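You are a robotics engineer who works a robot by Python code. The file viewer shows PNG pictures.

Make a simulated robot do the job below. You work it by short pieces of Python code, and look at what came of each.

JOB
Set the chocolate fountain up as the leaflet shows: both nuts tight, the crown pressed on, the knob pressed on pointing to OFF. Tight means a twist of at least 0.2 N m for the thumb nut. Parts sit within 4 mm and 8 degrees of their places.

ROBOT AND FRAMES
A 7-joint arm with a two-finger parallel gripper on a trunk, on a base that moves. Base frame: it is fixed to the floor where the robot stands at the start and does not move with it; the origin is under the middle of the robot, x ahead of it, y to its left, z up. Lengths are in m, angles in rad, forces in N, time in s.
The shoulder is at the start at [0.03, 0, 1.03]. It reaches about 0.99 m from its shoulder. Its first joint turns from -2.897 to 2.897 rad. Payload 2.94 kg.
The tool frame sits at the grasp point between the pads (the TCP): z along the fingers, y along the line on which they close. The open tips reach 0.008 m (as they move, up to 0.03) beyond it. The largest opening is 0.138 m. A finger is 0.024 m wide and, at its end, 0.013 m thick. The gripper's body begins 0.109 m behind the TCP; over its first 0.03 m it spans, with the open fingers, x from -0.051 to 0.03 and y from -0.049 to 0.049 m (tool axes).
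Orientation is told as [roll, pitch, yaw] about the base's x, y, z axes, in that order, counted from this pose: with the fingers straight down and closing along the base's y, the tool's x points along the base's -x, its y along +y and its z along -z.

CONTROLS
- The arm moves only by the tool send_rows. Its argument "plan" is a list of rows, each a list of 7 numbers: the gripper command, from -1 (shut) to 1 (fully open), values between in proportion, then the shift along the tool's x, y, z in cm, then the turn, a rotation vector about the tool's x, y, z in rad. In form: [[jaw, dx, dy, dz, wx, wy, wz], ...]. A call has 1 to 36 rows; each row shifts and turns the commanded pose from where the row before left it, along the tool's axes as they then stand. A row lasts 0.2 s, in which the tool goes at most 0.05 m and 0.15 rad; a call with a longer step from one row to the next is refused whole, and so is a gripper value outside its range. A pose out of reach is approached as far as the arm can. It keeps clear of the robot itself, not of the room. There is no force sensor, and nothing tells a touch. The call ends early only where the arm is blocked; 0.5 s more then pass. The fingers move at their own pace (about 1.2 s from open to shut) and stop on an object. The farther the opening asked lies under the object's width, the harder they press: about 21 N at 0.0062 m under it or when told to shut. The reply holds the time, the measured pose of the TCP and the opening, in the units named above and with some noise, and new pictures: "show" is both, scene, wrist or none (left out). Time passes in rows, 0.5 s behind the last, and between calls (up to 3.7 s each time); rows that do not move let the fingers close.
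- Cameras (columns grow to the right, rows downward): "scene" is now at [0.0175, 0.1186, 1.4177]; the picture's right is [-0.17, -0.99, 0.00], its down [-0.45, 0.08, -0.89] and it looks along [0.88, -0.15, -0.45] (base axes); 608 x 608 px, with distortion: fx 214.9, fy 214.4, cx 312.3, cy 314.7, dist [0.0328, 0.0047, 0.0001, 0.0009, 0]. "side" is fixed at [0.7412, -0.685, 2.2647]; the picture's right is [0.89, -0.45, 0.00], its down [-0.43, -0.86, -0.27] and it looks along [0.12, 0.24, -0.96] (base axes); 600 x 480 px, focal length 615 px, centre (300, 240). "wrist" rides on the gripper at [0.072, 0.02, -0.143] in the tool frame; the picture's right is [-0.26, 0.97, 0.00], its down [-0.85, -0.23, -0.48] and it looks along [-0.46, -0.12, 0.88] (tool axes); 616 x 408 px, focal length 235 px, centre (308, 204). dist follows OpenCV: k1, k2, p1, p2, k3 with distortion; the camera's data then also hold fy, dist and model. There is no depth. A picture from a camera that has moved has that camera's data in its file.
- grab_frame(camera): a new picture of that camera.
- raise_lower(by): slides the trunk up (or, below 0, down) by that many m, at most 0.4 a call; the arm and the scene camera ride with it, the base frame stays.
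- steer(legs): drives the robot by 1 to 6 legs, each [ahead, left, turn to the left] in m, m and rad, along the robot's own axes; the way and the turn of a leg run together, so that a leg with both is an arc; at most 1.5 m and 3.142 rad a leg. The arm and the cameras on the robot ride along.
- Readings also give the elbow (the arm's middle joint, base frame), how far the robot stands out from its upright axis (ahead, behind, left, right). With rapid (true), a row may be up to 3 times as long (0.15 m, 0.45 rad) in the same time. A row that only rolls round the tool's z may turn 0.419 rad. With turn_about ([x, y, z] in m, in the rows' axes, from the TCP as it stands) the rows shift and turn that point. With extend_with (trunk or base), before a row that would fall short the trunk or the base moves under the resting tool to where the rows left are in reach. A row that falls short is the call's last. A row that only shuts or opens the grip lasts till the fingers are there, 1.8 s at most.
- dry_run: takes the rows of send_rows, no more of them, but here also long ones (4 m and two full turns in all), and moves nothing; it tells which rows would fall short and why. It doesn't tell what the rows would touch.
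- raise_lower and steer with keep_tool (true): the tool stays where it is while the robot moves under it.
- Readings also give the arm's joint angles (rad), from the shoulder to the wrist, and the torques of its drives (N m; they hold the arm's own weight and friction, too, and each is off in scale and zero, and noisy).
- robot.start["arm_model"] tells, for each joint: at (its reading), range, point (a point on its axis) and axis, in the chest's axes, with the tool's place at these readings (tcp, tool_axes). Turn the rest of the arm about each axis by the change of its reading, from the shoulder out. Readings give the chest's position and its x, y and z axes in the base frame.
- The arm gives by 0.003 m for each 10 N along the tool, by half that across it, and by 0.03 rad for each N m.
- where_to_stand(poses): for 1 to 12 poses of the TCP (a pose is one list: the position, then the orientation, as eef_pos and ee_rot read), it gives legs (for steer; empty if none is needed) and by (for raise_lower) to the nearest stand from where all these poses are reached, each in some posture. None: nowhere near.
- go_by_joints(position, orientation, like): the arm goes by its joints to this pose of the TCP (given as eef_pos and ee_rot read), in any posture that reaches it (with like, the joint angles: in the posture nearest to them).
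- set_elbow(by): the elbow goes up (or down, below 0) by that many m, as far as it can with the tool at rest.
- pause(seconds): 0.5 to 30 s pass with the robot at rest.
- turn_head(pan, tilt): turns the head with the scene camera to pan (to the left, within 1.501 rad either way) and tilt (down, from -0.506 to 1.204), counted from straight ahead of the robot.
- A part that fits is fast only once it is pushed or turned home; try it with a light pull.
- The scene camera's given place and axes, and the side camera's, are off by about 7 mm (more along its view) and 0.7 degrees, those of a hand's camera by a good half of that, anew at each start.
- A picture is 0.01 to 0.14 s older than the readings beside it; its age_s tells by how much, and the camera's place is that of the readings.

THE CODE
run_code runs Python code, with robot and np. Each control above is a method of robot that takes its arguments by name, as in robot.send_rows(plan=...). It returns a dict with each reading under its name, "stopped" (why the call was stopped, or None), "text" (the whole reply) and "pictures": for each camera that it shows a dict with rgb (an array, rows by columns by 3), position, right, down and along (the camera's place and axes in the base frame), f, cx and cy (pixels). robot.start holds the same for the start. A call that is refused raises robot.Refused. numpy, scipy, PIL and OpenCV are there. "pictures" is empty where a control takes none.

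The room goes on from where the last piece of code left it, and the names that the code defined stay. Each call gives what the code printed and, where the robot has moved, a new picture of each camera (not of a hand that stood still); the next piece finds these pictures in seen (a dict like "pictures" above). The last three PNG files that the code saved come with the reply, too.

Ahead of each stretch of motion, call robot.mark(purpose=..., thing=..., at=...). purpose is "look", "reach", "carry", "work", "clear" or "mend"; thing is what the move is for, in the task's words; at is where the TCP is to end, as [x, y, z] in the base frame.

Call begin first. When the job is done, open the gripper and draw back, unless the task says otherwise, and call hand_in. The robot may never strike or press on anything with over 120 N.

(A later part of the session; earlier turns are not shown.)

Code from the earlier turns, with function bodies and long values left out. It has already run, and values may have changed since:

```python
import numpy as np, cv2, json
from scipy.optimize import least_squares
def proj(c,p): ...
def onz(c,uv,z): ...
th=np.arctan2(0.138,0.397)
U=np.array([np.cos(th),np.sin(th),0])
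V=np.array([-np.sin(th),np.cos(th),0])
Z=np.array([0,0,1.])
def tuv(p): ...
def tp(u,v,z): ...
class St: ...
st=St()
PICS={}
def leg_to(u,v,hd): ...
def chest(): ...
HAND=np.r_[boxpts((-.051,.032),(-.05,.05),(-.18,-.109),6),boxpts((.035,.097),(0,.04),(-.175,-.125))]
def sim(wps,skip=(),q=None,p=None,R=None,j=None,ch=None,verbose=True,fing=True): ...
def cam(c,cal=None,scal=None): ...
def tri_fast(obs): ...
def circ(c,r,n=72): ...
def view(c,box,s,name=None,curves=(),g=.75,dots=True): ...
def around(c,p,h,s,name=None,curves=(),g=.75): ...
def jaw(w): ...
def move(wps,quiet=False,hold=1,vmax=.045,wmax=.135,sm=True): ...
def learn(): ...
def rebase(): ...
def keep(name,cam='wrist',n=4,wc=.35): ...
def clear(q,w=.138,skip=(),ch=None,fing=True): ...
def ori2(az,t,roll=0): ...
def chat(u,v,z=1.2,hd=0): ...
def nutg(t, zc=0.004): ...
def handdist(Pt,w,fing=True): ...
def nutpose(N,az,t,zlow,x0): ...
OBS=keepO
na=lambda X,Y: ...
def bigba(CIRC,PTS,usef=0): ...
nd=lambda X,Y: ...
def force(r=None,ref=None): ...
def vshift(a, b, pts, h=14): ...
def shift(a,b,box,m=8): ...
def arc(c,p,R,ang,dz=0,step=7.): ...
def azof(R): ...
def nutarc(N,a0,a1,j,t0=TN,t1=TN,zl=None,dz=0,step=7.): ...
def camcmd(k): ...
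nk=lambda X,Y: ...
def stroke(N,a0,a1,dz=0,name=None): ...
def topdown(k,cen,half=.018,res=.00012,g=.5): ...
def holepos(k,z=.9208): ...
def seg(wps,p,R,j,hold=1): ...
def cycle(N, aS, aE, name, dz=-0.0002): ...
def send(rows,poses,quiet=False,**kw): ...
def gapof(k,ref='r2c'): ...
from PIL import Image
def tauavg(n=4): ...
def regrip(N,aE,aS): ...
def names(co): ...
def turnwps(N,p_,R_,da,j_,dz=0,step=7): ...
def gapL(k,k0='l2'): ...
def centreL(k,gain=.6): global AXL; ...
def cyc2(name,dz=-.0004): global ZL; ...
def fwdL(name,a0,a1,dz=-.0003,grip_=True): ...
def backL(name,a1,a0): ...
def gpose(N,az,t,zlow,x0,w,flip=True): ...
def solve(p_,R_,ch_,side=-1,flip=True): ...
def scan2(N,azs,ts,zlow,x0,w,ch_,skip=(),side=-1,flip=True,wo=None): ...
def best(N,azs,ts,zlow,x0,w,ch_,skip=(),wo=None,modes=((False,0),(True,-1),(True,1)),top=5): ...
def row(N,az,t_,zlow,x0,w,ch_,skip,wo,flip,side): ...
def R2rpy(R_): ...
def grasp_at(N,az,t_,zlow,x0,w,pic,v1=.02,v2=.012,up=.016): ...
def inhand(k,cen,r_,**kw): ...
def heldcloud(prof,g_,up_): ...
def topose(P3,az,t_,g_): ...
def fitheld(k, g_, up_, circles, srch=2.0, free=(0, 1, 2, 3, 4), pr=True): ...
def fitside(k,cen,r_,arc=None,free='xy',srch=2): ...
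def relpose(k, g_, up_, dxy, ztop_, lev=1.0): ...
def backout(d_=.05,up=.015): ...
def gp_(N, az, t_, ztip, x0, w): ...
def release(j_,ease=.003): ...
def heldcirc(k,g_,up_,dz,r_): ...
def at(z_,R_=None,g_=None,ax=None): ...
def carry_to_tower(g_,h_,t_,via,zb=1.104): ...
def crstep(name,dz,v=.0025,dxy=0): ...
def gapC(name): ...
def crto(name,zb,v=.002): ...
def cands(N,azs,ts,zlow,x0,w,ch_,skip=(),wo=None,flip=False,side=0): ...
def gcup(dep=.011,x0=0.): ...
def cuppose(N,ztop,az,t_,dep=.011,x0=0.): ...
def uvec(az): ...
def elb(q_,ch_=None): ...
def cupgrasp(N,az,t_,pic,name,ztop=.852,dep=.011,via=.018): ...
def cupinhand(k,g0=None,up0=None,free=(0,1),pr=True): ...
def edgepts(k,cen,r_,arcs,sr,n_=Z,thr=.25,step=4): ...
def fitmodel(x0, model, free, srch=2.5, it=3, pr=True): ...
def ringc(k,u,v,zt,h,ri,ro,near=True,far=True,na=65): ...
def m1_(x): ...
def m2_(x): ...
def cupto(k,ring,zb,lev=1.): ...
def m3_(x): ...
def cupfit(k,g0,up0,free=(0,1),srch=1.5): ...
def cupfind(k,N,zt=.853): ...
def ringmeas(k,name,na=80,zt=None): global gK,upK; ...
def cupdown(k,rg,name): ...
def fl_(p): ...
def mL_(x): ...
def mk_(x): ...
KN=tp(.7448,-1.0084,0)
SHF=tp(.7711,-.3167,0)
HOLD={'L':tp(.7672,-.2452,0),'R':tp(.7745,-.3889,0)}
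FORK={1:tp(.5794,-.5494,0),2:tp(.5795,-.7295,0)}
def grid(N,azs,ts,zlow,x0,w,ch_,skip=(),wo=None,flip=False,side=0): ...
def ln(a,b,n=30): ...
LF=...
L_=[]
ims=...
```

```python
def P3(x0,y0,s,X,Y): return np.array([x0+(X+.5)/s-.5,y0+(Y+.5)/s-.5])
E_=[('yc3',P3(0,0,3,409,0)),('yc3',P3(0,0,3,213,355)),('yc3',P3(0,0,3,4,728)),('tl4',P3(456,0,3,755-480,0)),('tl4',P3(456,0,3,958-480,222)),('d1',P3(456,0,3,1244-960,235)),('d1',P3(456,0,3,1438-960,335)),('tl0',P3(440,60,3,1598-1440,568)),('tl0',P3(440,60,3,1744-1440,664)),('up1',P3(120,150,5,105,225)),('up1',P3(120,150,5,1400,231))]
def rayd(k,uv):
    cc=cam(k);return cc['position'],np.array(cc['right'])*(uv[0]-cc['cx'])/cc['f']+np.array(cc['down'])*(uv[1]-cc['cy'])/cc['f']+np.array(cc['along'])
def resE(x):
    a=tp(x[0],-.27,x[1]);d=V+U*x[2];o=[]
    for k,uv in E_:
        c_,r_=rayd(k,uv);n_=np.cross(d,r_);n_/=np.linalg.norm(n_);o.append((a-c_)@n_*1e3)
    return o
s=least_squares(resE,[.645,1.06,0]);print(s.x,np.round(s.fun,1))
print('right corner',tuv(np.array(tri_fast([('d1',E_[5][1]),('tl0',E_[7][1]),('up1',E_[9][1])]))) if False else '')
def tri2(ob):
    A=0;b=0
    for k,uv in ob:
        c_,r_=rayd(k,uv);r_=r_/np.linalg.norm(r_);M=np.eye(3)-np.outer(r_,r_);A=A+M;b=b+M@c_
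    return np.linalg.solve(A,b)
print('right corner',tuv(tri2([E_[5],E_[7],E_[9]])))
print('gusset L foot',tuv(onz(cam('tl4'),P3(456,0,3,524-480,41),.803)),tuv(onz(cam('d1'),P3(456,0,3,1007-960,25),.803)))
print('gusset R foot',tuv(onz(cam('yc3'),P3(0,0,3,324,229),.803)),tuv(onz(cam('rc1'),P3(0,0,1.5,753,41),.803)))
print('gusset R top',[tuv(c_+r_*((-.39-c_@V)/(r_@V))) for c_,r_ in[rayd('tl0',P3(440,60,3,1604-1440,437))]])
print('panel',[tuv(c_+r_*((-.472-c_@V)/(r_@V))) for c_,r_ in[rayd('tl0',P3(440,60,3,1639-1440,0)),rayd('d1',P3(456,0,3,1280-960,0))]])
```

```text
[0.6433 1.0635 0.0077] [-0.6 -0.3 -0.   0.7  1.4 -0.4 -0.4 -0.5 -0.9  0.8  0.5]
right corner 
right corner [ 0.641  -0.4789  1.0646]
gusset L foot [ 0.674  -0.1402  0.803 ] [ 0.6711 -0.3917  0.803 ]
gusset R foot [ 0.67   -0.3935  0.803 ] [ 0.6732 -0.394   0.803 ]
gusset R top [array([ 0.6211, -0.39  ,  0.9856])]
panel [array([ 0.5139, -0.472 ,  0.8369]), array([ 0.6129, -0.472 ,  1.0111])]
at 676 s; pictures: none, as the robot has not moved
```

```python
def _seg2(q,a,b):
    a=np.array(a);b=np.array(b);t=np.clip((q-a)@(b-a)/((b-a)@(b-a)),0,1);return np.linalg.norm(q-a-t[:,None]*(b-a),axis=1)
def d_leaf(P):
    u,v,z=P@U,P@V,P[:,2];q=np.c_[u,z]
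    dv=np.maximum(0,np.maximum(-.48-v,v+.054))
    d=np.hypot(np.maximum(_seg2(q,(.492,.803),(.6418,1.0643))-.002,0),dv)
    d=np.minimum(d,np.hypot(_seg2(q,(.492,.803),(.683,.803)),dv))
    tri_=np.array([[.494,.803],[.614,1.013],[.674,.803]]);ins=np.ones(len(P),bool);ds=[]
    for i in range(3):
        a,b=tri_[i],tri_[(i+1)%3];ds.append(_seg2(q,a,b));ins&=((b-a)[0]*(q-a)[:,1]-(b-a)[1]*(q-a)[:,0])<0
    d2=np.where(ins,0,np.min(ds,0))
    for vg in(-.393,-.140): d=np.minimum(d,np.hypot(d2,np.maximum(np.abs(v-vg)-.002,0)))
    return d
# add the leaflet's top edge as a cloud so that the hand's solid model is tested against it
OBS['ltop']=np.vstack([ln(tp(.6433,-.48,1.0635),tp(.6433,-.054,1.0635),90),ln(tp(.6433,-.48,1.0635),tp(.494,-.48,.803),60),ln(tp(.614,-.393,1.013),tp(.674,-.393,.803),40),ln(tp(.614,-.14,1.013),tp(.674,-.14,.803),40)])
ch_=chat(.144,-.67,1.225)
print('knob place');grid(SHF,list(range(-30,50,10)),(4,7,10,12,14,17),.8165,0,.0295,ch_,('knob',),.040)
print('knob pick');grid(KN,list(range(18,98,10)),(7,10,12,14),.8165,0,.0295,ch_,('knob',),.05)
for k in 'LR': print('holder',k);grid(HOLD[k],list(range(-40,90,10)),(0,4,8,12,16,20,25,30),.852,0,.012,ch_,(),.028)
for k in(1,2): print('fork',k);grid(FORK[k],list(range(-40,90,10)),(4,8,12,16,20,25),.852,0,.012,ch_,('fork%d'%k,),.035)
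```

```text
knob place
     az       -30       -20       -10         0        10        20        30        40
  t   4  -3bowl     3bowl     9bowl    13bowl    11bowl     6bowl    -1bowl    -6bowl  
  t   7   1bowl     8bowl    15bowl    18bowl    16bowl    11bowl     4bowl    -2bowl  
  t  10   5bowl    13bowl    20bowl    23holdR   21bowl    16bowl     9bowl     2bowl  
  t  12   9bowl    16bowl    21holdL   23holdR   19leaf    19leaf    12bowl     4bowl  
  t  14  12bowl    18motor   21holdL   20leaf    16leaf    16leaf    15bowl     8bowl  
  t  17  14motor   10leaf     7leaf     6leaf     7leaf    10leaf    12ltop     8ltop  
knob pick
     az        18        28        38        48        58        68        78        88
  t   7  72rim     66rim     61rim     57rim     54rim     52rim     52rim     52rim   
  t  10  72rim     66rim     62rim     58rim     55rim     53rim     52rim     52rim   
  t  12  72rim     67rim     62rim     59rim     56rim     53rim     53rim     52rim   
  t  14  72rim     67rim     62rim     59rim     56rim     54rim     53rim            -
holder L
     az       -40       -30       -20       -10         0        10        20        30        40        50        60        70        80
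  t   0         -         -         -         -         -         -         -         -         -         -         -         -         -
  t   4         -         -         -         -         -         -         -         -         -         -         -         -         -
  t   8         -         -         -  12leaf    10leaf     6leaf     5leaf     6bowl     3bowl     2bowl     1bowl     1bowl    -2bowl  
  t  12         -         -  10leaf     5leaf     3leaf     0leaf     0leaf     2leaf     5bowl     3bowl     2bowl     1bowl    -3bowl  
  t  16         -  14holdL    5leaf     0leaf     0leaf     0leaf     0leaf     0leaf     5leaf     4bowl     2bowl     1bowl    -4bowl  
  t  20         -  11leaf     1leaf     0leaf     2leaf     1leaf     0leaf     0leaf     2leaf     6bowl     3bowl     1bowl    -4bowl  
  t  25         -  -6leaf   -13leaf   -17leaf   -19leaf   -17leaf   -13leaf    -6leaf     1leaf     8bowl     4bowl     1bowl    -5bowl  
  t  30         - -25leaf   -33leaf   -37leaf   -39leaf   -37leaf   -33leaf   -25leaf   -14leaf     0leaf     5bowl     1bowl    -5bowl  
holder R
     az       -40       -30       -20       -10         0        10        20        30        40        50        60        70        80
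  t   0  -1bowl    -1bowl     1bowl     4bowl     9bowl    13holdR   13holdR   13holdR   13holdR   13holdR   10bowl     5bowl     1bowl  
  t   4   0bowl     1bowl     4bowl     8bowl    13bowl    14holdR   14holdR   14holdR   14holdR   14holdR   14bowl     8bowl     4bowl  
  t   8   1bowl     4bowl     7bowl    12bowl    14holdR   12leaf    11leaf    13leaf    14holdR   14holdR   14holdR   12bowl     8bowl  
  t  12   3bowl     6bowl    10bowl    11leaf     9leaf     5leaf     5leaf     8leaf    15holdR   14holdR   15holdR   15holdR   11bowl  
  t  16   4bowl     8bowl    11leaf     5leaf     3leaf     0leaf     0leaf     3leaf    11leaf    14holdR   15holdR   15holdR   14bowl  
  t  20   6bowl    11bowl     7leaf     1leaf     0leaf    -4ltop     0leaf     0leaf     9leaf    14holdR   15holdR   15holdR   15holdR 
  t  25   9bowl     0leaf    -7leaf   -11leaf   -12leaf   -17ltop    -7leaf     0leaf     6ltop    14holdR   15holdR   14holdR   15holdR 
  t  30  -8leaf   -19leaf   -27leaf   -31leaf   -33leaf   -31leaf   -27leaf   -19leaf    -8leaf     8leaf    15holdR   14holdR   14holdR 
fork 1
     az       -40       -30       -20       -10         0        10        20        30        40        50        60        70        80
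  t   4  15leaf    17leaf    18leaf    19leaf    19ltop    13ltop     8leaf     9leaf    18leaf    23leaf    29leaf    30leaf    31leaf  
  t   8  13leaf    14leaf    16leaf    19leaf    19ltop    15leaf    14leaf    20leaf    28leaf    34leaf    39leaf    41leaf    41leaf  
  t  12   9leaf    11leaf    14leaf    19leaf    19leaf    19leaf    23leaf    30leaf    33leaf    36leaf    40leaf    46leaf    51leaf  
  t  16   6leaf     9leaf    13leaf    21leaf    22leaf    25leaf    30leaf    32leaf    34leaf    37leaf    42leaf    48leaf    42fork2 
  t  20   2leaf     7leaf    13leaf    20leaf    23leaf    28leaf    30leaf    33leaf    35leaf    38leaf    44leaf    51leaf    34fork2 
  t  25   4leaf     4leaf    13leaf    19leaf    25leaf    29leaf    31leaf    34leaf    36leaf    40leaf    46leaf    53leaf    27fork2 
fork 2
     az       -40       -30       -20       -10         0        10        20        30        40        50        60        70        80
  t   4  94fork1  111fork1  116fork1  122fork1  125fork1  122fork1  116fork1  112fork1  110fork1  112fork1  117fork1  124fork1  131fork1 
  t   8  93fork1  108fork1  114fork1  122fork1  125fork1  123fork1  118fork1  117fork1  118fork1  121fork1  126fork1  134fork1  141fork1 
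  t  12  92fork1  104fork1  113fork1  122fork1  125fork1  124fork1  122fork1  122fork1  125fork1  130fork1  136fork1  144fork1  152fork1 
  t  16  92fork1  102fork1  113fork1  122fork1  126fork1  125fork1  126fork1  129fork1  133fork1  139fork1  146fork1  151fork1  156fork1 
  t  20  89fork1  100fork1  113fork1  122fork1  126fork1  128fork1  130fork1  135fork1  141fork1  144fork1  147fork1  152fork1  157fork1 
  t  25  84fork1  100fork1  113fork1  122fork1  127fork1  131fork1  136fork1  140fork1  142fork1  144fork1  148fork1  152fork1  157fork1
at 676 s; pictures: none, as the robot has not moved
```

```python
c=PICS['leafB'];im=np.asarray(c['rgb']).astype(float)[::-1,::-1]
def crp(x0,y0,x1,y1,s,g=1.):
    a=im[408-y1:408-y0,616-x1:616-x0];a=(a-a.min())/(a.max()-a.min());return cv2.resize((255*a**g).astype(np.uint8),None,fx=s,fy=s,interpolation=cv2.INTER_LANCZOS4)
A_=[crp(326,42,346,82,22),crp(305,36,325,76,22),crp(240,40,260,80,22,.7),crp(215,34,235,74,22,.7)]
Image.fromarray(np.hstack(A_)).save('a.png')
Image.fromarray(np.hstack([crp(298,102,322,126,24),crp(104,34,128,58,24),crp(134,34,158,58,24)])).save('b.png')
ims=[]
for k,f in(('cr1',2),('cr3',2),('yc1',2),('yc1',1),('bc1',1),('tl0',1)):
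    ims.append(around(k,FORK[f]+Z*.95,45,6,None,[],g=.6))
Image.fromarray(np.vstack([np.hstack(ims[:3]),np.hstack(ims[3:])])).save('c.png')
```

```text
box (np.int64(36), np.int64(228)) s 6
box (np.int64(-25), np.int64(336)) s 6
box (np.int64(219), np.int64(244)) s 6
box (np.int64(340), np.int64(236)) s 6
box (np.int64(430), np.int64(162)) s 6
box (np.int64(436), np.int64(72)) s 6
at 676 s; pictures: a.png, b.png, c.png
```

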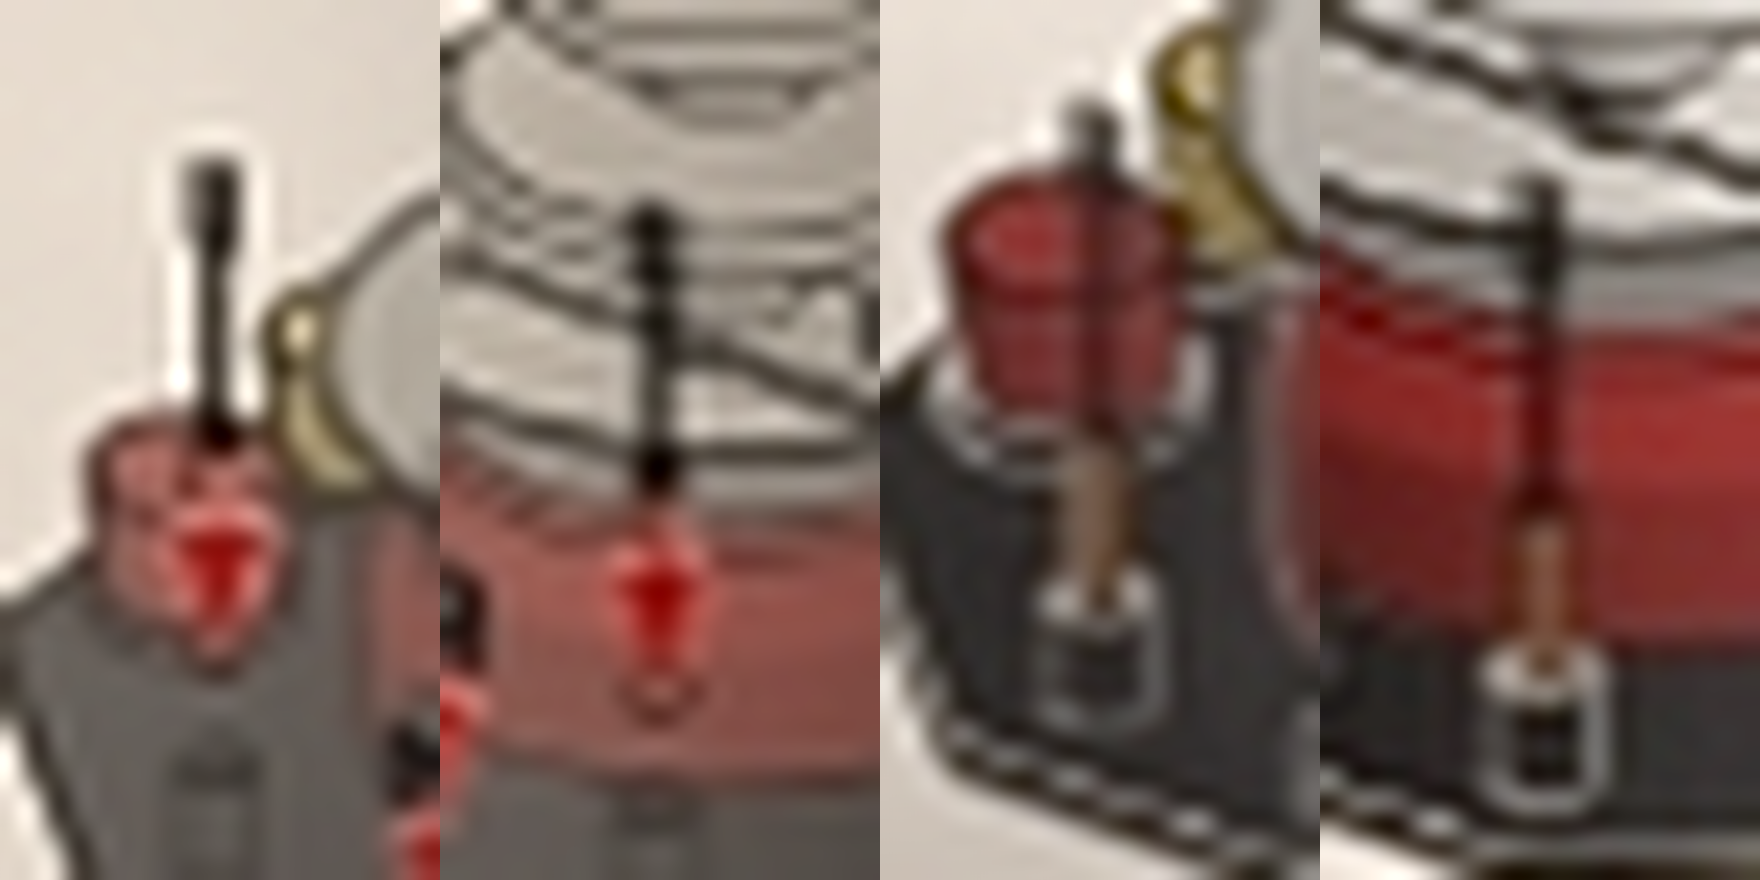

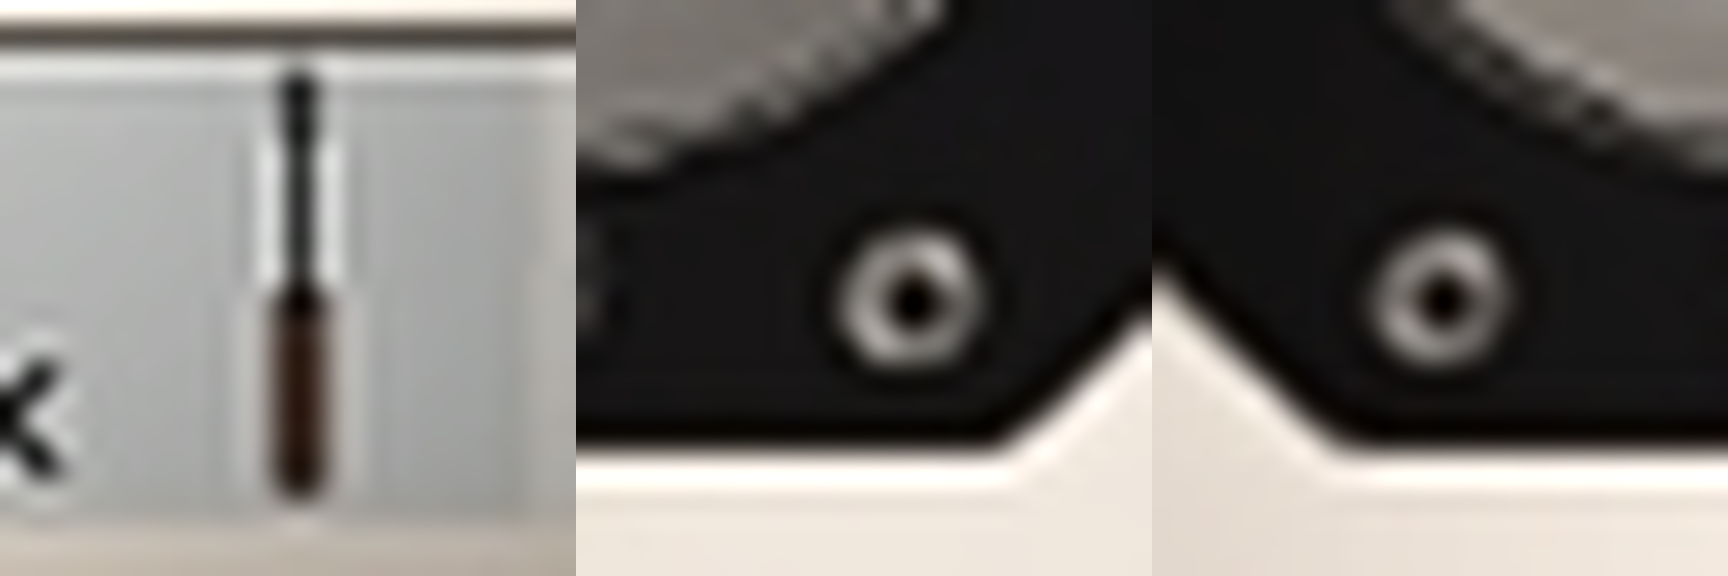

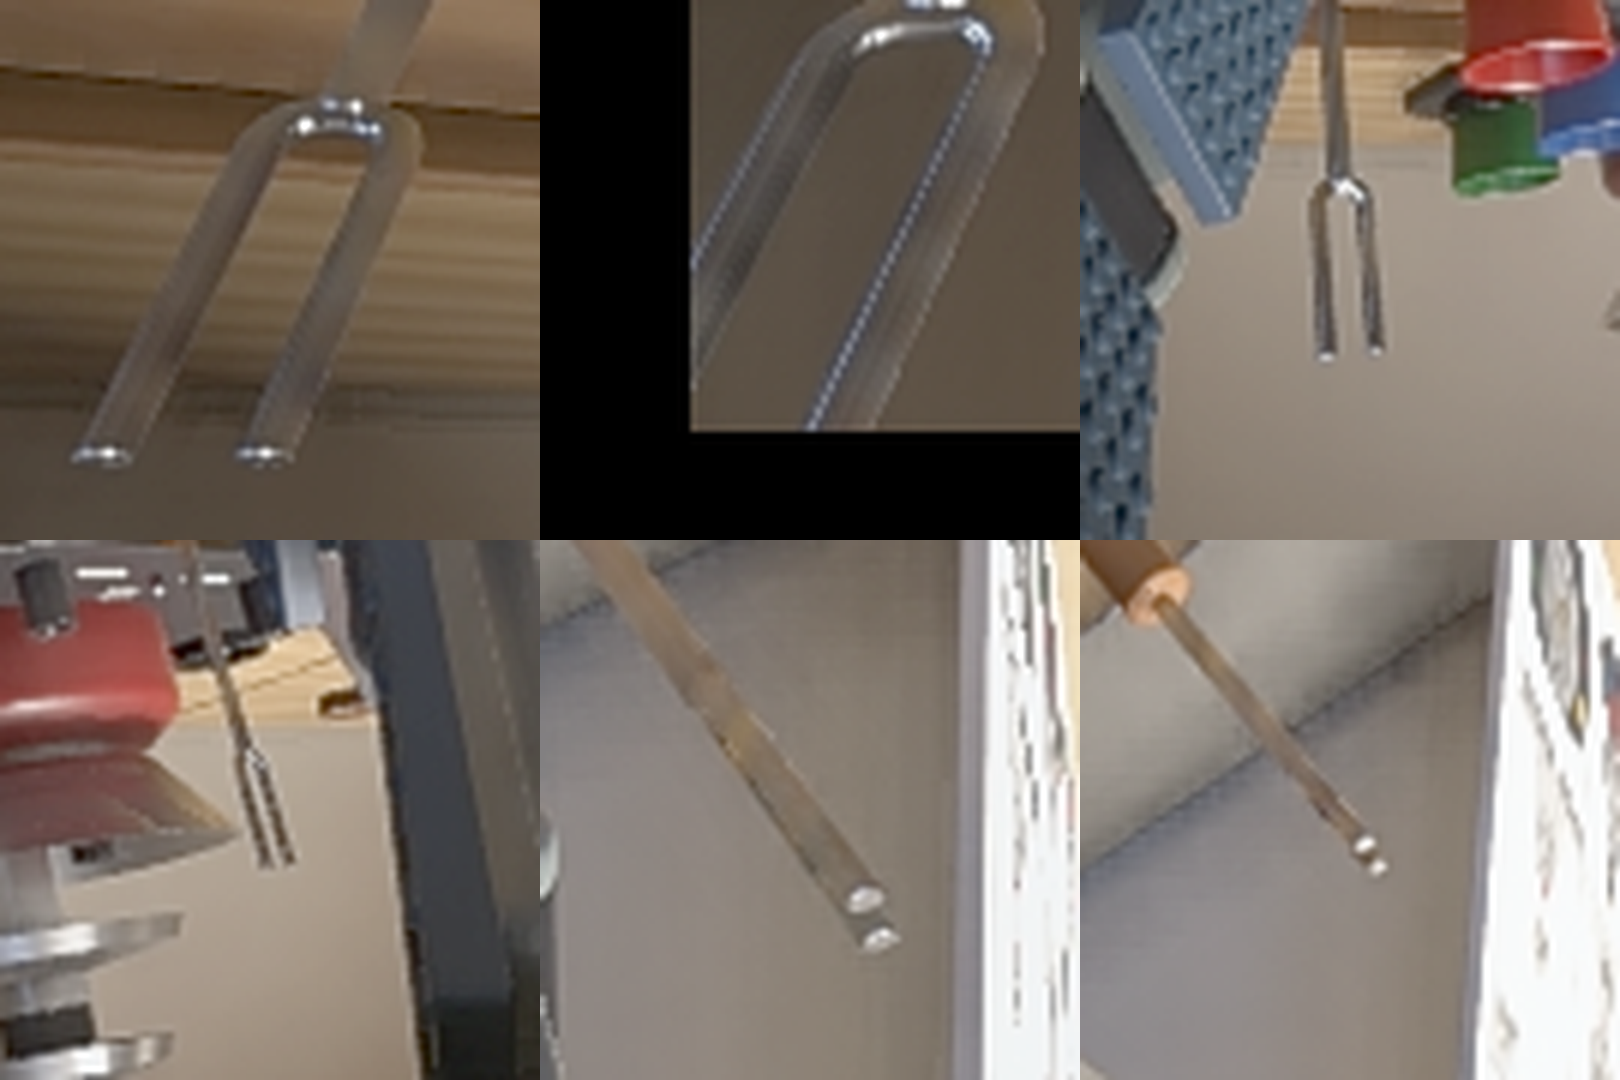

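```python
f1a=tri2([('bc1',P3(430,162,6,864-540,898-540)),('yc1',P3(340,236,6,266,862-540)),('tl0',P3(436,72,6,1365-1080,846-540))])
f1b=tri2([('bc1',P3(430,162,6,880-540,938-540)),('yc1',P3(340,236,6,292,860-540)),('tl0',P3(436,72,6,1377-1080,867-540))])
f2a=tri2([('cr1',P3(36,228,6,102,457)),('yc1',P3(219,244,6,1327-1080,356))]);f2b=tri2([('cr1',P3(36,228,6,263,457)),('yc1',P3(219,244,6,1376-1080,351))])
for a_,b_ in((f1a,f1b),(f2a,f2b)):
    d_=tuv(b_-a_);print(tuv(a_),tuv(b_),'az %.1f sep %.4f'%(np.degrees(np.arctan2(d_[1],d_[0])),np.hypot(*d_[:2])))
for k,pts_,z_ in(('bc1',[P3(430,162,6,864-540,898-540),P3(430,162,6,880-540,938-540)],f1a[2]),('tl0',[P3(436,72,6,1365-1080,846-540),P3(436,72,6,1377-1080,867-540)],f1a[2]),('cr1',[P3(36,228,6,102,457),P3(36,228,6,263,457)],f2a[2])):
    d_=tuv(onz(cam(k),pts_[1],z_)-onz(cam(k),pts_[0],z_));print(k,'az %.1f sep %.4f'%(np.degrees(np.arctan2(d_[1],d_[0])),np.hypot(*d_[:2])))
def tubec(k,u,v,zt,h,ri,ro): 
    c_=tp(u,v,zt);return [(k,c_,ri,[(-180,176)]),(k,c_,ro,[(-80,80)]),(k,c_-Z*h,ro,[(-75,75)])]
def mH_(x): return sum([tubec(k,x[0],x[1],*x[4:]) for k in('rc3','rc4','yc4','yc5','rc1','bc3')],[])+sum([tubec(k,x[2],x[3],*x[4:]) for k in('bc3','bc4','rc1','rc2','rc3')],[])
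xH=fitmodel([.7672,-.2452,.7745,-.3889,.8375,.0255,.0072,.011],mH_,list(range(8)),srch=2.)
ims=[around(k,tp(xH[i],xH[i+1],.828),30,8,None,[circ(tp(xH[i],xH[i+1],xH[4]),xH[6],24),circ(tp(xH[i],xH[i+1],xH[4]),xH[7],24),circ(tp(xH[i],xH[i+1],xH[4]-xH[5]),xH[7],24)],g=.5) for k,i in(('rc3',0),('yc4',0),('bc3',2),('rc2',2))]
Image.fromarray(np.hstack(ims)).save('a.png')
ims=[around(k,FORK[f]+Z*.85,55,5,None,[circ(FORK[f]+Z*.88,.006,24),circ(FORK[f]+Z*.8325,.011,24),circ(FORK[f]+Z*.8325,.006,24)],g=.6) for k,f in(('cr3',2),('bc1',1),('bc2',1))]
Image.fromarray(np.hstack(ims)).save('b.png')
```

```text
[ 0.5812 -0.5537  0.9602] [ 0.581  -0.5451  0.96  ] az 91.4 sep 0.0086
[ 0.5814 -0.7341  0.9617] [ 0.5815 -0.726   0.9616] az 89.2 sep 0.0081
bc1 az 90.4 sep 0.0080
tl0 az 89.8 sep 0.0074
cr1 az 91.6 sep 0.0083
[ 0.7679 -0.2463  0.7742 -0.3906  0.8392  0.0268  0.0066  0.0107] inl 942/1595
box (np.int64(142), np.int64(149)) s 8
box (np.int64(17), np.int64(140)) s 8
box (np.int64(414), np.int64(65)) s 8
box (np.int64(458), np.int64(146)) s 8
box (np.int64(71), np.int64(112)) s 5
box (np.int64(349), np.int64(55)) s 5
box (np.int64(375), np.int64(70)) s 5
at 676 s; pictures: a.png, b.png
```

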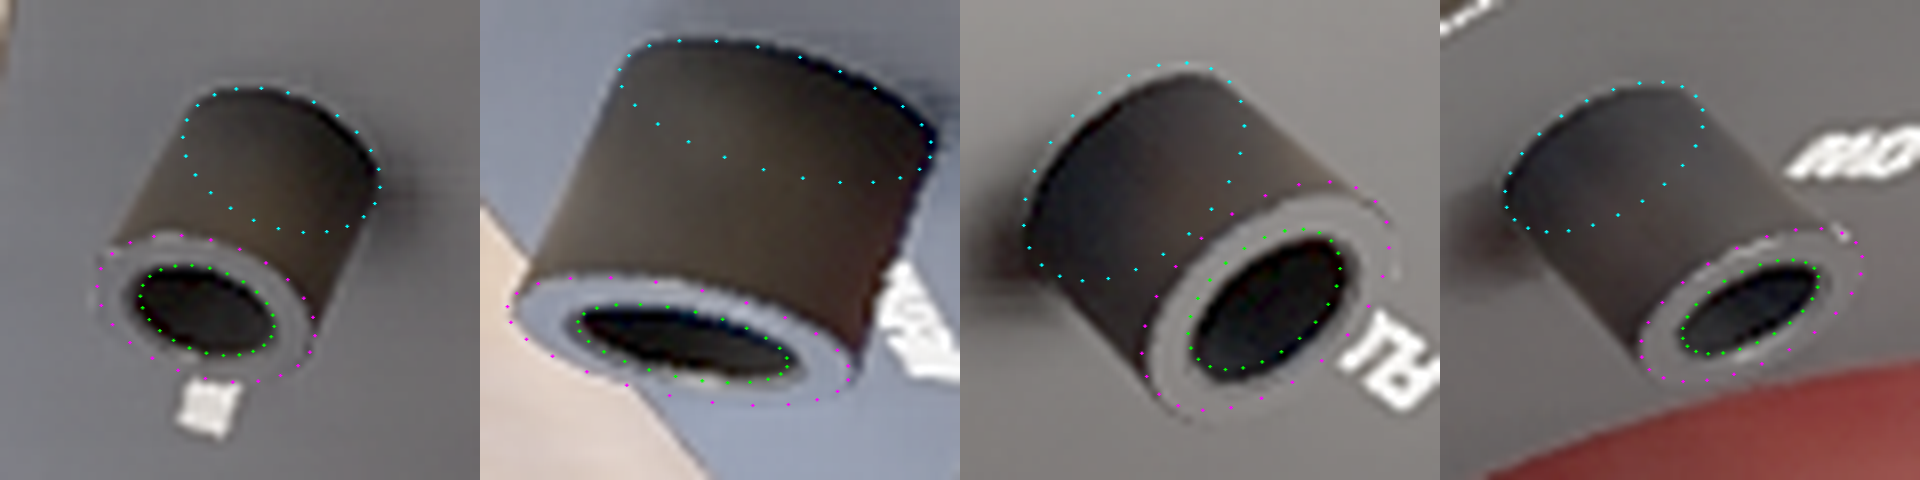

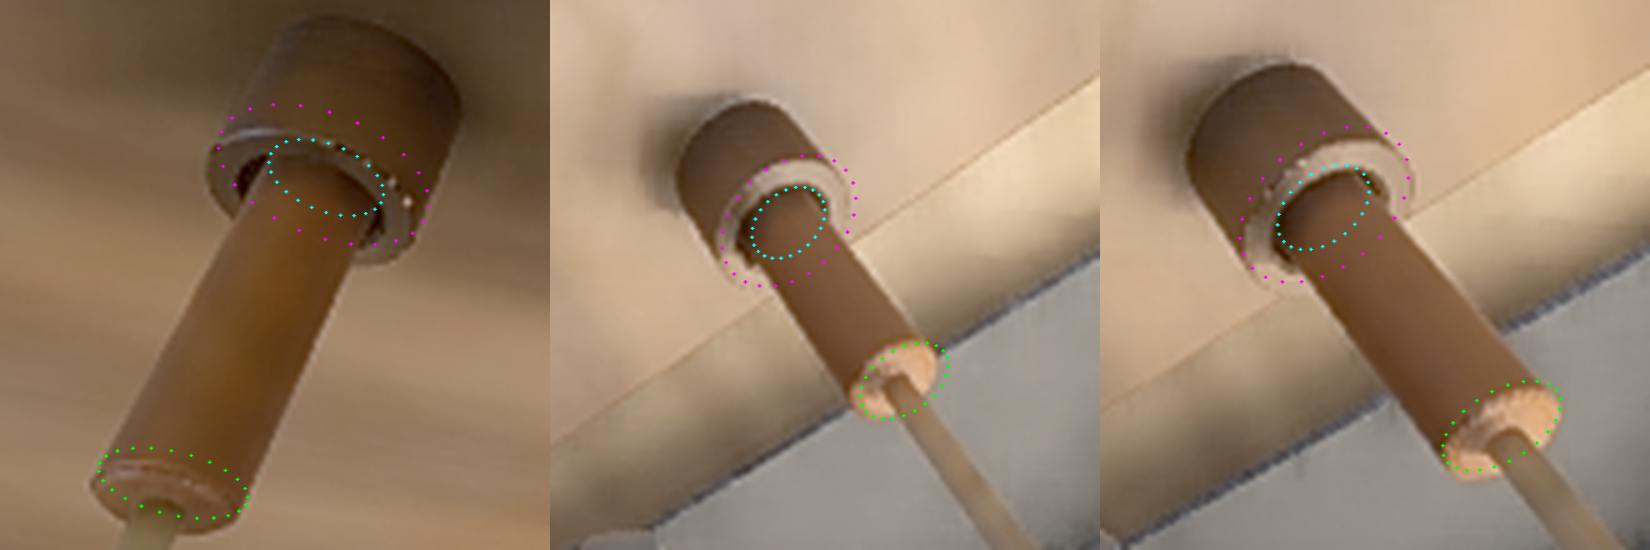

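```python
G_=np.asarray(PICS['leafB']['rgb']).astype(float).mean(2)
np.set_printoptions(linewidth=200,suppress=True)
print('panel 13 left fork');print(np.round(G_[60:77,332:341]).astype(int))
print('icon');print(np.round(G_[103:125,305:314]).astype(int))
print('finished left');print(np.round(G_[66:78,246:255]).astype(int))
print('finished right');print(np.round(G_[56:69,220:230]).astype(int))
```

```text
panel 13 left fork
[[ 64  78  96 105  94  73 102 101  98]
 [ 89  66  88  48  48  73 101  98  87]
 [116  60  69  31  25  70  82  75  80]
 [114  72 162 102  43 114 128 147 169]
 [100  76 182 127  67 188 181 176 174]
 [ 77  54 158 123  63 182 174 170 169]
 [137  62 136 121  62 180 173 169 169]
 [131  71 165 123  61 180 173 169 169]
 [ 81 136 183 124  61 182 173 169 169]
 [165 177 180 123  64 183 175 170 170]
 [172 173 177  83  53 166 177 170 170]
 [168 172 177  59  48 126 179 172 170]
 [168 172 179  61  61 121 180 173 170]
 [168 173 176  60  58 119 180 173 171]
 [169 172 173 104  95 134 177 173 171]
 [168 169 176 177 176 176 175 172 171]
 [168 169 170 172 173 172 171 171 171]]
icon
[[166 166 166 168 171 170 169 170 171]
 [152 153 155 159 161 160 158 155 157]
 [149 151 156 121  78 122 158 154 154]
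 [152 155 162  98  46  95 163 157 156]
 [153 156 165 101  50  98 166 159 157]
 [154 157 166 102  51  99 167 159 157]
 [156 158 166 103  52 100 168 160 159]
 [156 158 168 104  52  99 169 161 159]
 [156 160 168 104  52 101 170 162 161]
 [158 160 168 105  52 101 171 162 161]
 [157 160 166 105  36 111 168 162 162]
 [157 159 166 169  68 176 168 162 162]
 [158 159 164 177  69 178 166 162 163]
 [158 159 163 177  68 178 167 163 164]
 [159 160 164 177  68 178 166 164 165]
 [159 160 165 178  69 180 167 164 165]
 [160 161 167 180  71 180 169 164 165]
 [161 163 167 148  52 150 171 165 166]
 [162 163 168 145  57 138 171 167 166]
 [165 167 171 146  66 136 173 170 169]
 [173 175 178 178 146 167 180 178 178]
 [ 86  87  88  90  87  89  89  88  89]]
finished left
[[ 25  27  23  18  17  22  21  21  20]
 [ 16  20  27  21  21  32  34  34  28]
 [ 18  28  30  22  21  33  34  34  35]
 [ 15  27  29  22  21  33  34  34  34]
 [ 21  24  25  19  20  30  33  32  29]
 [ 57  57  30  13  16  21  29  25  29]
 [ 43  72  91  27  20  38  70  79 104]
 [ 43  76 109  31  34  75 127 120 116]
 [ 25  61 108  38  34  68 121 115 112]
 [ 21  47 130 104  74  92 117 113 112]
 [ 43  41 128 121 118 117 115 113 112]
 [ 32  68 121 116 114 114 114 114 113]]
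finished right
[[ 37  36  36  35  26  28  40  38  37  37]
 [ 36  36  36  33  24  23  28  28  32  36]
 [ 34  34  35  34  24  27  40  37  31  27]
 [ 55  54  54  49  28  23  31  27  29  35]
 [ 57  58  58  52  28  33  59  55  45  34]
 [ 58  58  58  46  21  24  46  56  55  55]
 [ 35  35  38  32  19  24  36  50  53  55]
 [ 75  73  64  49  20  21  23  28  23  22]
 [101 100 101  78  26  41  70  96  79  61]
 [100  98  98  79  35  40  63  93  91  91]
 [ 87  93  97 100  91  77  85  89  86  85]
 [ 35  26  29  59  98  96  91  88  86  85]
 [ 55  42  28  30  53  76  91  92  89  87]]
at 676 s; pictures: none, as the robot has not moved
```

```python
HOLD={'L':tp(xH[0],xH[1],0),'R':tp(xH[2],xH[3],0)}
WK=.0295;tK=11;azK=51
pK,RK=gpose(KN,azK,tK,.8165,0,WK,False);hovK=pK+Z*.04
bo=st.p-uvec(-41)*.025+Z*.04
pT,RT=tp(.785,-.24,1.05),ori2(0,14)
wT=[(bo,st.R,None,.022),(tp(.81,-.15,1.0),ori2(-25,16),None),(pT,RT,jaw(.05))]
q_=sim(wT,j=jaw(.066))
dv=-.66-tuv(chest()[0])[1]
print('  drive',[(k,round(float(v),3)) for k,v in[min(clear(q_,.05,(),(chest()[0]+V*dv*s,chest()[1])).items(),key=lambda kv:kv[1]) for s in(.1,.2,.3,.5,.75,1)]])
chC=(chest()[0]+V*dv,chest()[1])
q_=sim([(tp(.755,-.95,.96),ori2(45,tK),None),(hovK,RK,None),(pK,RK,None)],q=q_,p=pT+V*dv,R=RT,j=jaw(.05),ch=chC)
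print(elb(q_,chC))
```

```text
n 14 ikerr 0.0000 q [ 0.59  0.81  0.84  1.56 -0.79  0.85  0.48] limit margin 0.88 clear [((0.006, 0), 'redf'), ((0.026, 0), 'yellowf'), ((0.028, 0), 'bowl'), ((0.033, 0), 'motor'), ((0.052, 13), 'tierMf'), ((0.057, 6), 'ltop')]
  drive [('tierMf', 0.047), ('tierMf', 0.048), ('tierMf', 0.05), ('leaf', 0.084), ('leaf', 0.101), ('shelf', 0.152)]
n 21 ikerr 0.0000 q [ 0.98  1.49  0.97  0.87 -0.9   1.1  -1.21] limit margin 0.57 clear [((0.008, 20), 'knob'), ((0.026, 20), 'table'), ((0.057, 20), 'rim')]
(array([ 0.3956, -0.9454,  1.2341]), array([ 0.7085, -1.0531,  1.115 ]))
at 676 s; pictures: none, as the robot has not moved
```

```python
robot.mark(purpose='clear',thing='red cup',at=[float(x) for x in bo])
release(jaw(.066),ease=0.0003)
keep('rc5',n=4,wc=0);print(shift(PICS['rc4'],PICS['rc5'],(285,170,330,210)))
robot.mark(purpose='reach',thing='knob',at=[float(x) for x in pK])
move(wT);keep('tv1',n=4)
r=robot.steer(legs=[leg_to(.143,-.63,th)]);st.last=r;print(r['stopped'],r['robot x, y, heading'],tuv(np.array(r['chest position'])))
rebase()
w_=[(tp(.757,-.94,.96),ori2(43,tK),None),(hovK,RK,None,.022)]
q_=sim(w_)
if q_[3]>.5:
    move(w_);learn();keep('kn1',n=6)
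    around('kn1',KN+Z*.822,40,10,'a.png',[circ(KN+Z*.8315,.0133,36),circ(KN+Z*.811,.0147,36)],g=.55)
    view('tv1',(0,0,616,408),2,'b.png',[],g=.6)
```

```text
[0.7738 1.5104]
t 679.5 tcp [ 0.7849 -0.2385  1.05  ] err mm [-0.1  1.5 -0. ] rot mrad [ 1.  1. -1.] w 0.0502 
  q [0.595, 0.817, 0.845, 1.553, -0.792, 0.86, 0.483] tau [-0.41, -15.23, 5.29, -6.07, -0.37, -0.03, 0.1] chest z 1.2264
None [0.3409, -0.5539, 0.337] [ 0.1426 -0.6325  1.226 ]
n 21 ikerr 0.0000 q [ 0.98  1.47  1.    0.76 -0.87  1.21 -1.28] limit margin 0.59 clear [((0.024, 20), 'knob')]
t 686.8 tcp [ 0.7421 -1.0134  0.8871] err mm [ 0.9 -0.6 -0.9] rot mrad [2. 5. 0.] w 0.0502 
  q [0.96, 1.463, 0.956, 0.737, -0.827, 1.208, -1.3] tau [-0.3, -21.59, 5.3, -3.63, 0.06, 0.11, 0.06] chest z 1.225
box (np.int64(266), np.int64(125)) s 10
at 687 s; pictures: scene, wrist, side, a.png, b.png
```

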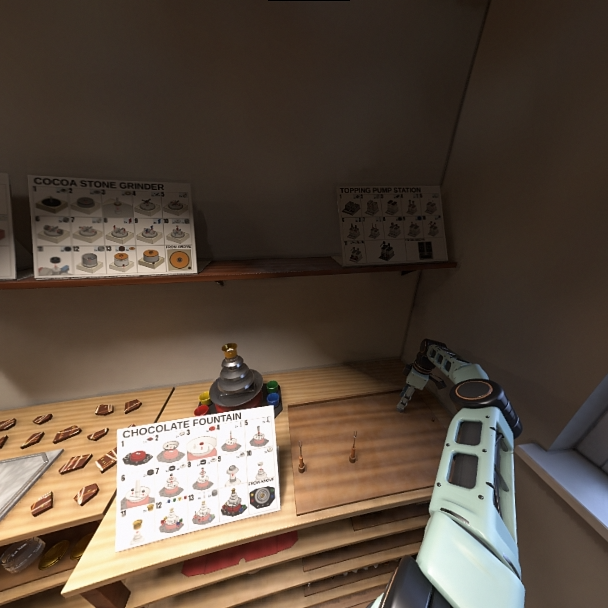

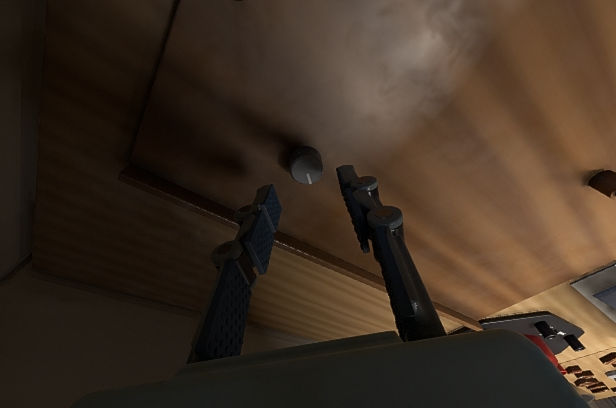

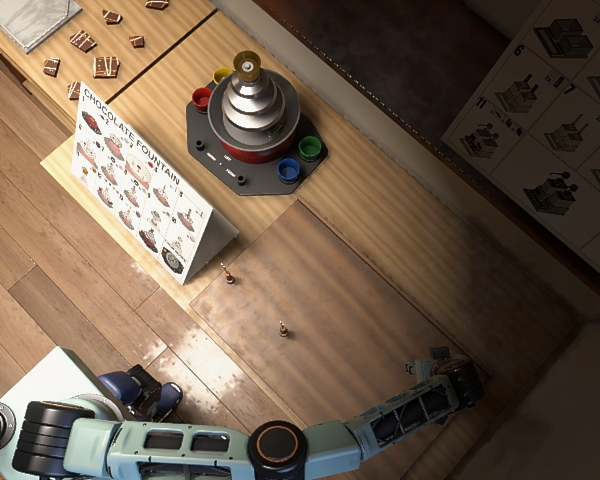

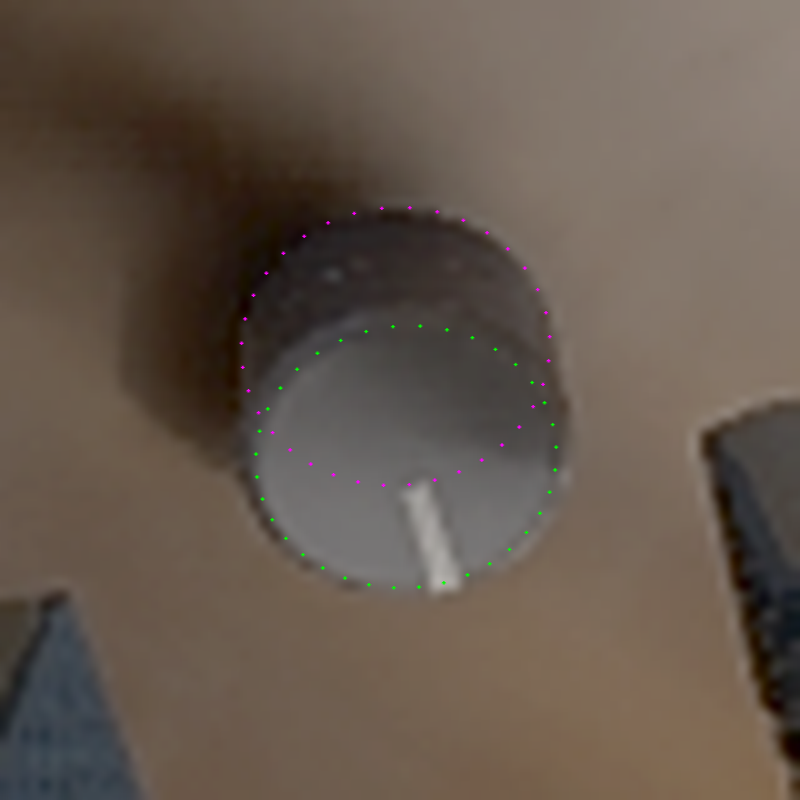

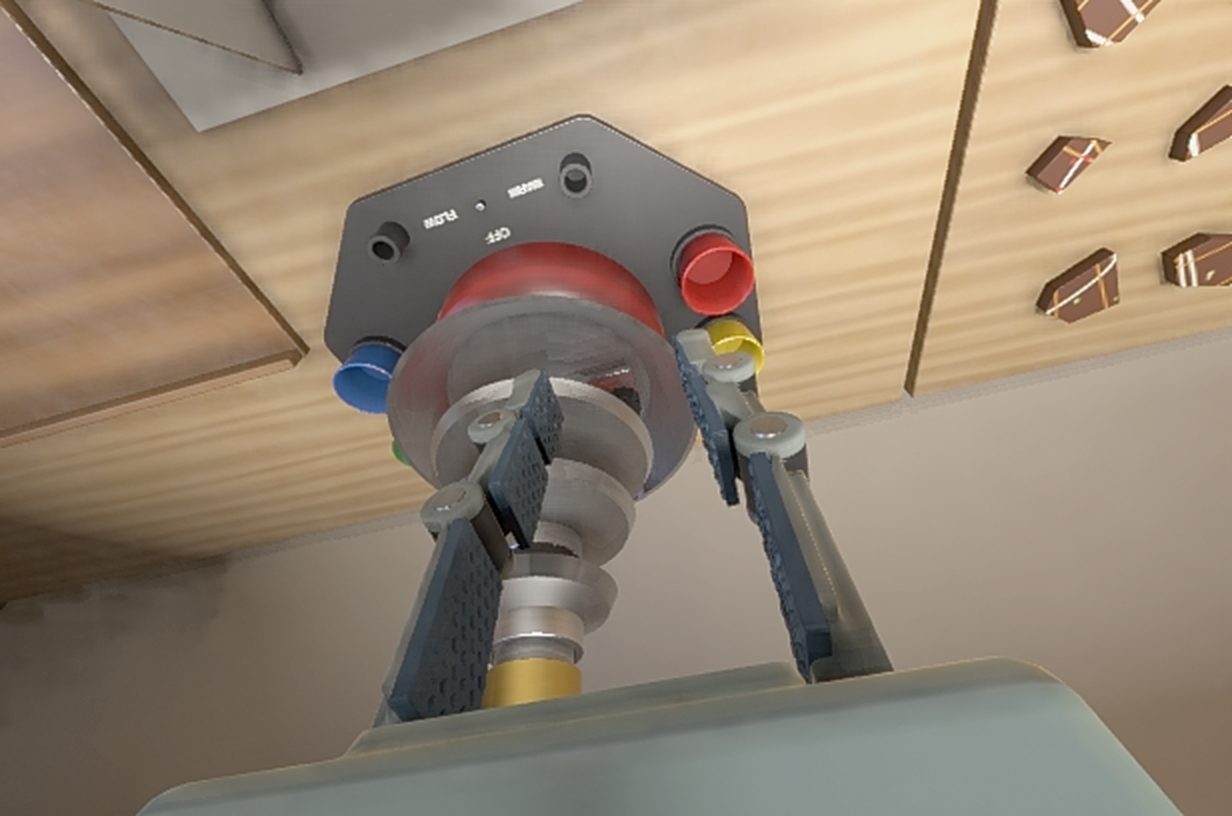

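```python
def mk1_(x): return [('kn1',tp(x[0],x[1],.8315),.0137,[(110,165),(195,250)]),('kn1',tp(x[0],x[1],.811),.0146,[(-80,80)]),('kn1',tp(x[0],x[1],.830),.0148,[(80,105),(255,280)])]
xk=fitmodel(tuv(KN)[:2],mk1_,[0,1],srch=1.5);KN=tp(xk[0],xk[1],0)
pK=grasp_at(KN,azK,tK,.8165,0,WK,'kn1',v1=.016,v2=.01,up=.014)
keep('kn2',n=6,wc=0)
around('kn2',KN+Z*.822,45,9,'a.png',[circ(KN+Z*.8315,.0137,36),circ(KN+Z*.811,.0146,36)],g=.55);
pt,Rt=PICS['kn2']['tool'];print('knob top in tool',Rt.T@(KN+Z*.8315-pt)*1e3)
```

```text
[ 0.7448 -1.0081] inl 46/73
t 688.3 tcp [ 0.7419 -1.0124  0.8489] err mm [ 1.  -0.1  0.6] rot mrad [-1. -4. -1.] w 0.0502 
  q [0.96, 1.524, 0.965, 0.723, -0.866, 1.162, -1.306] tau [0.43, -21.52, 5.58, -3.44, 0.07, 0.1, 0.04] chest z 1.2205
box (np.int64(263), np.int64(144)) s 9
knob top in tool [-1.6946  0.5421 18.085 ]
at 688 s; pictures: scene, wrist, side, a.png
```

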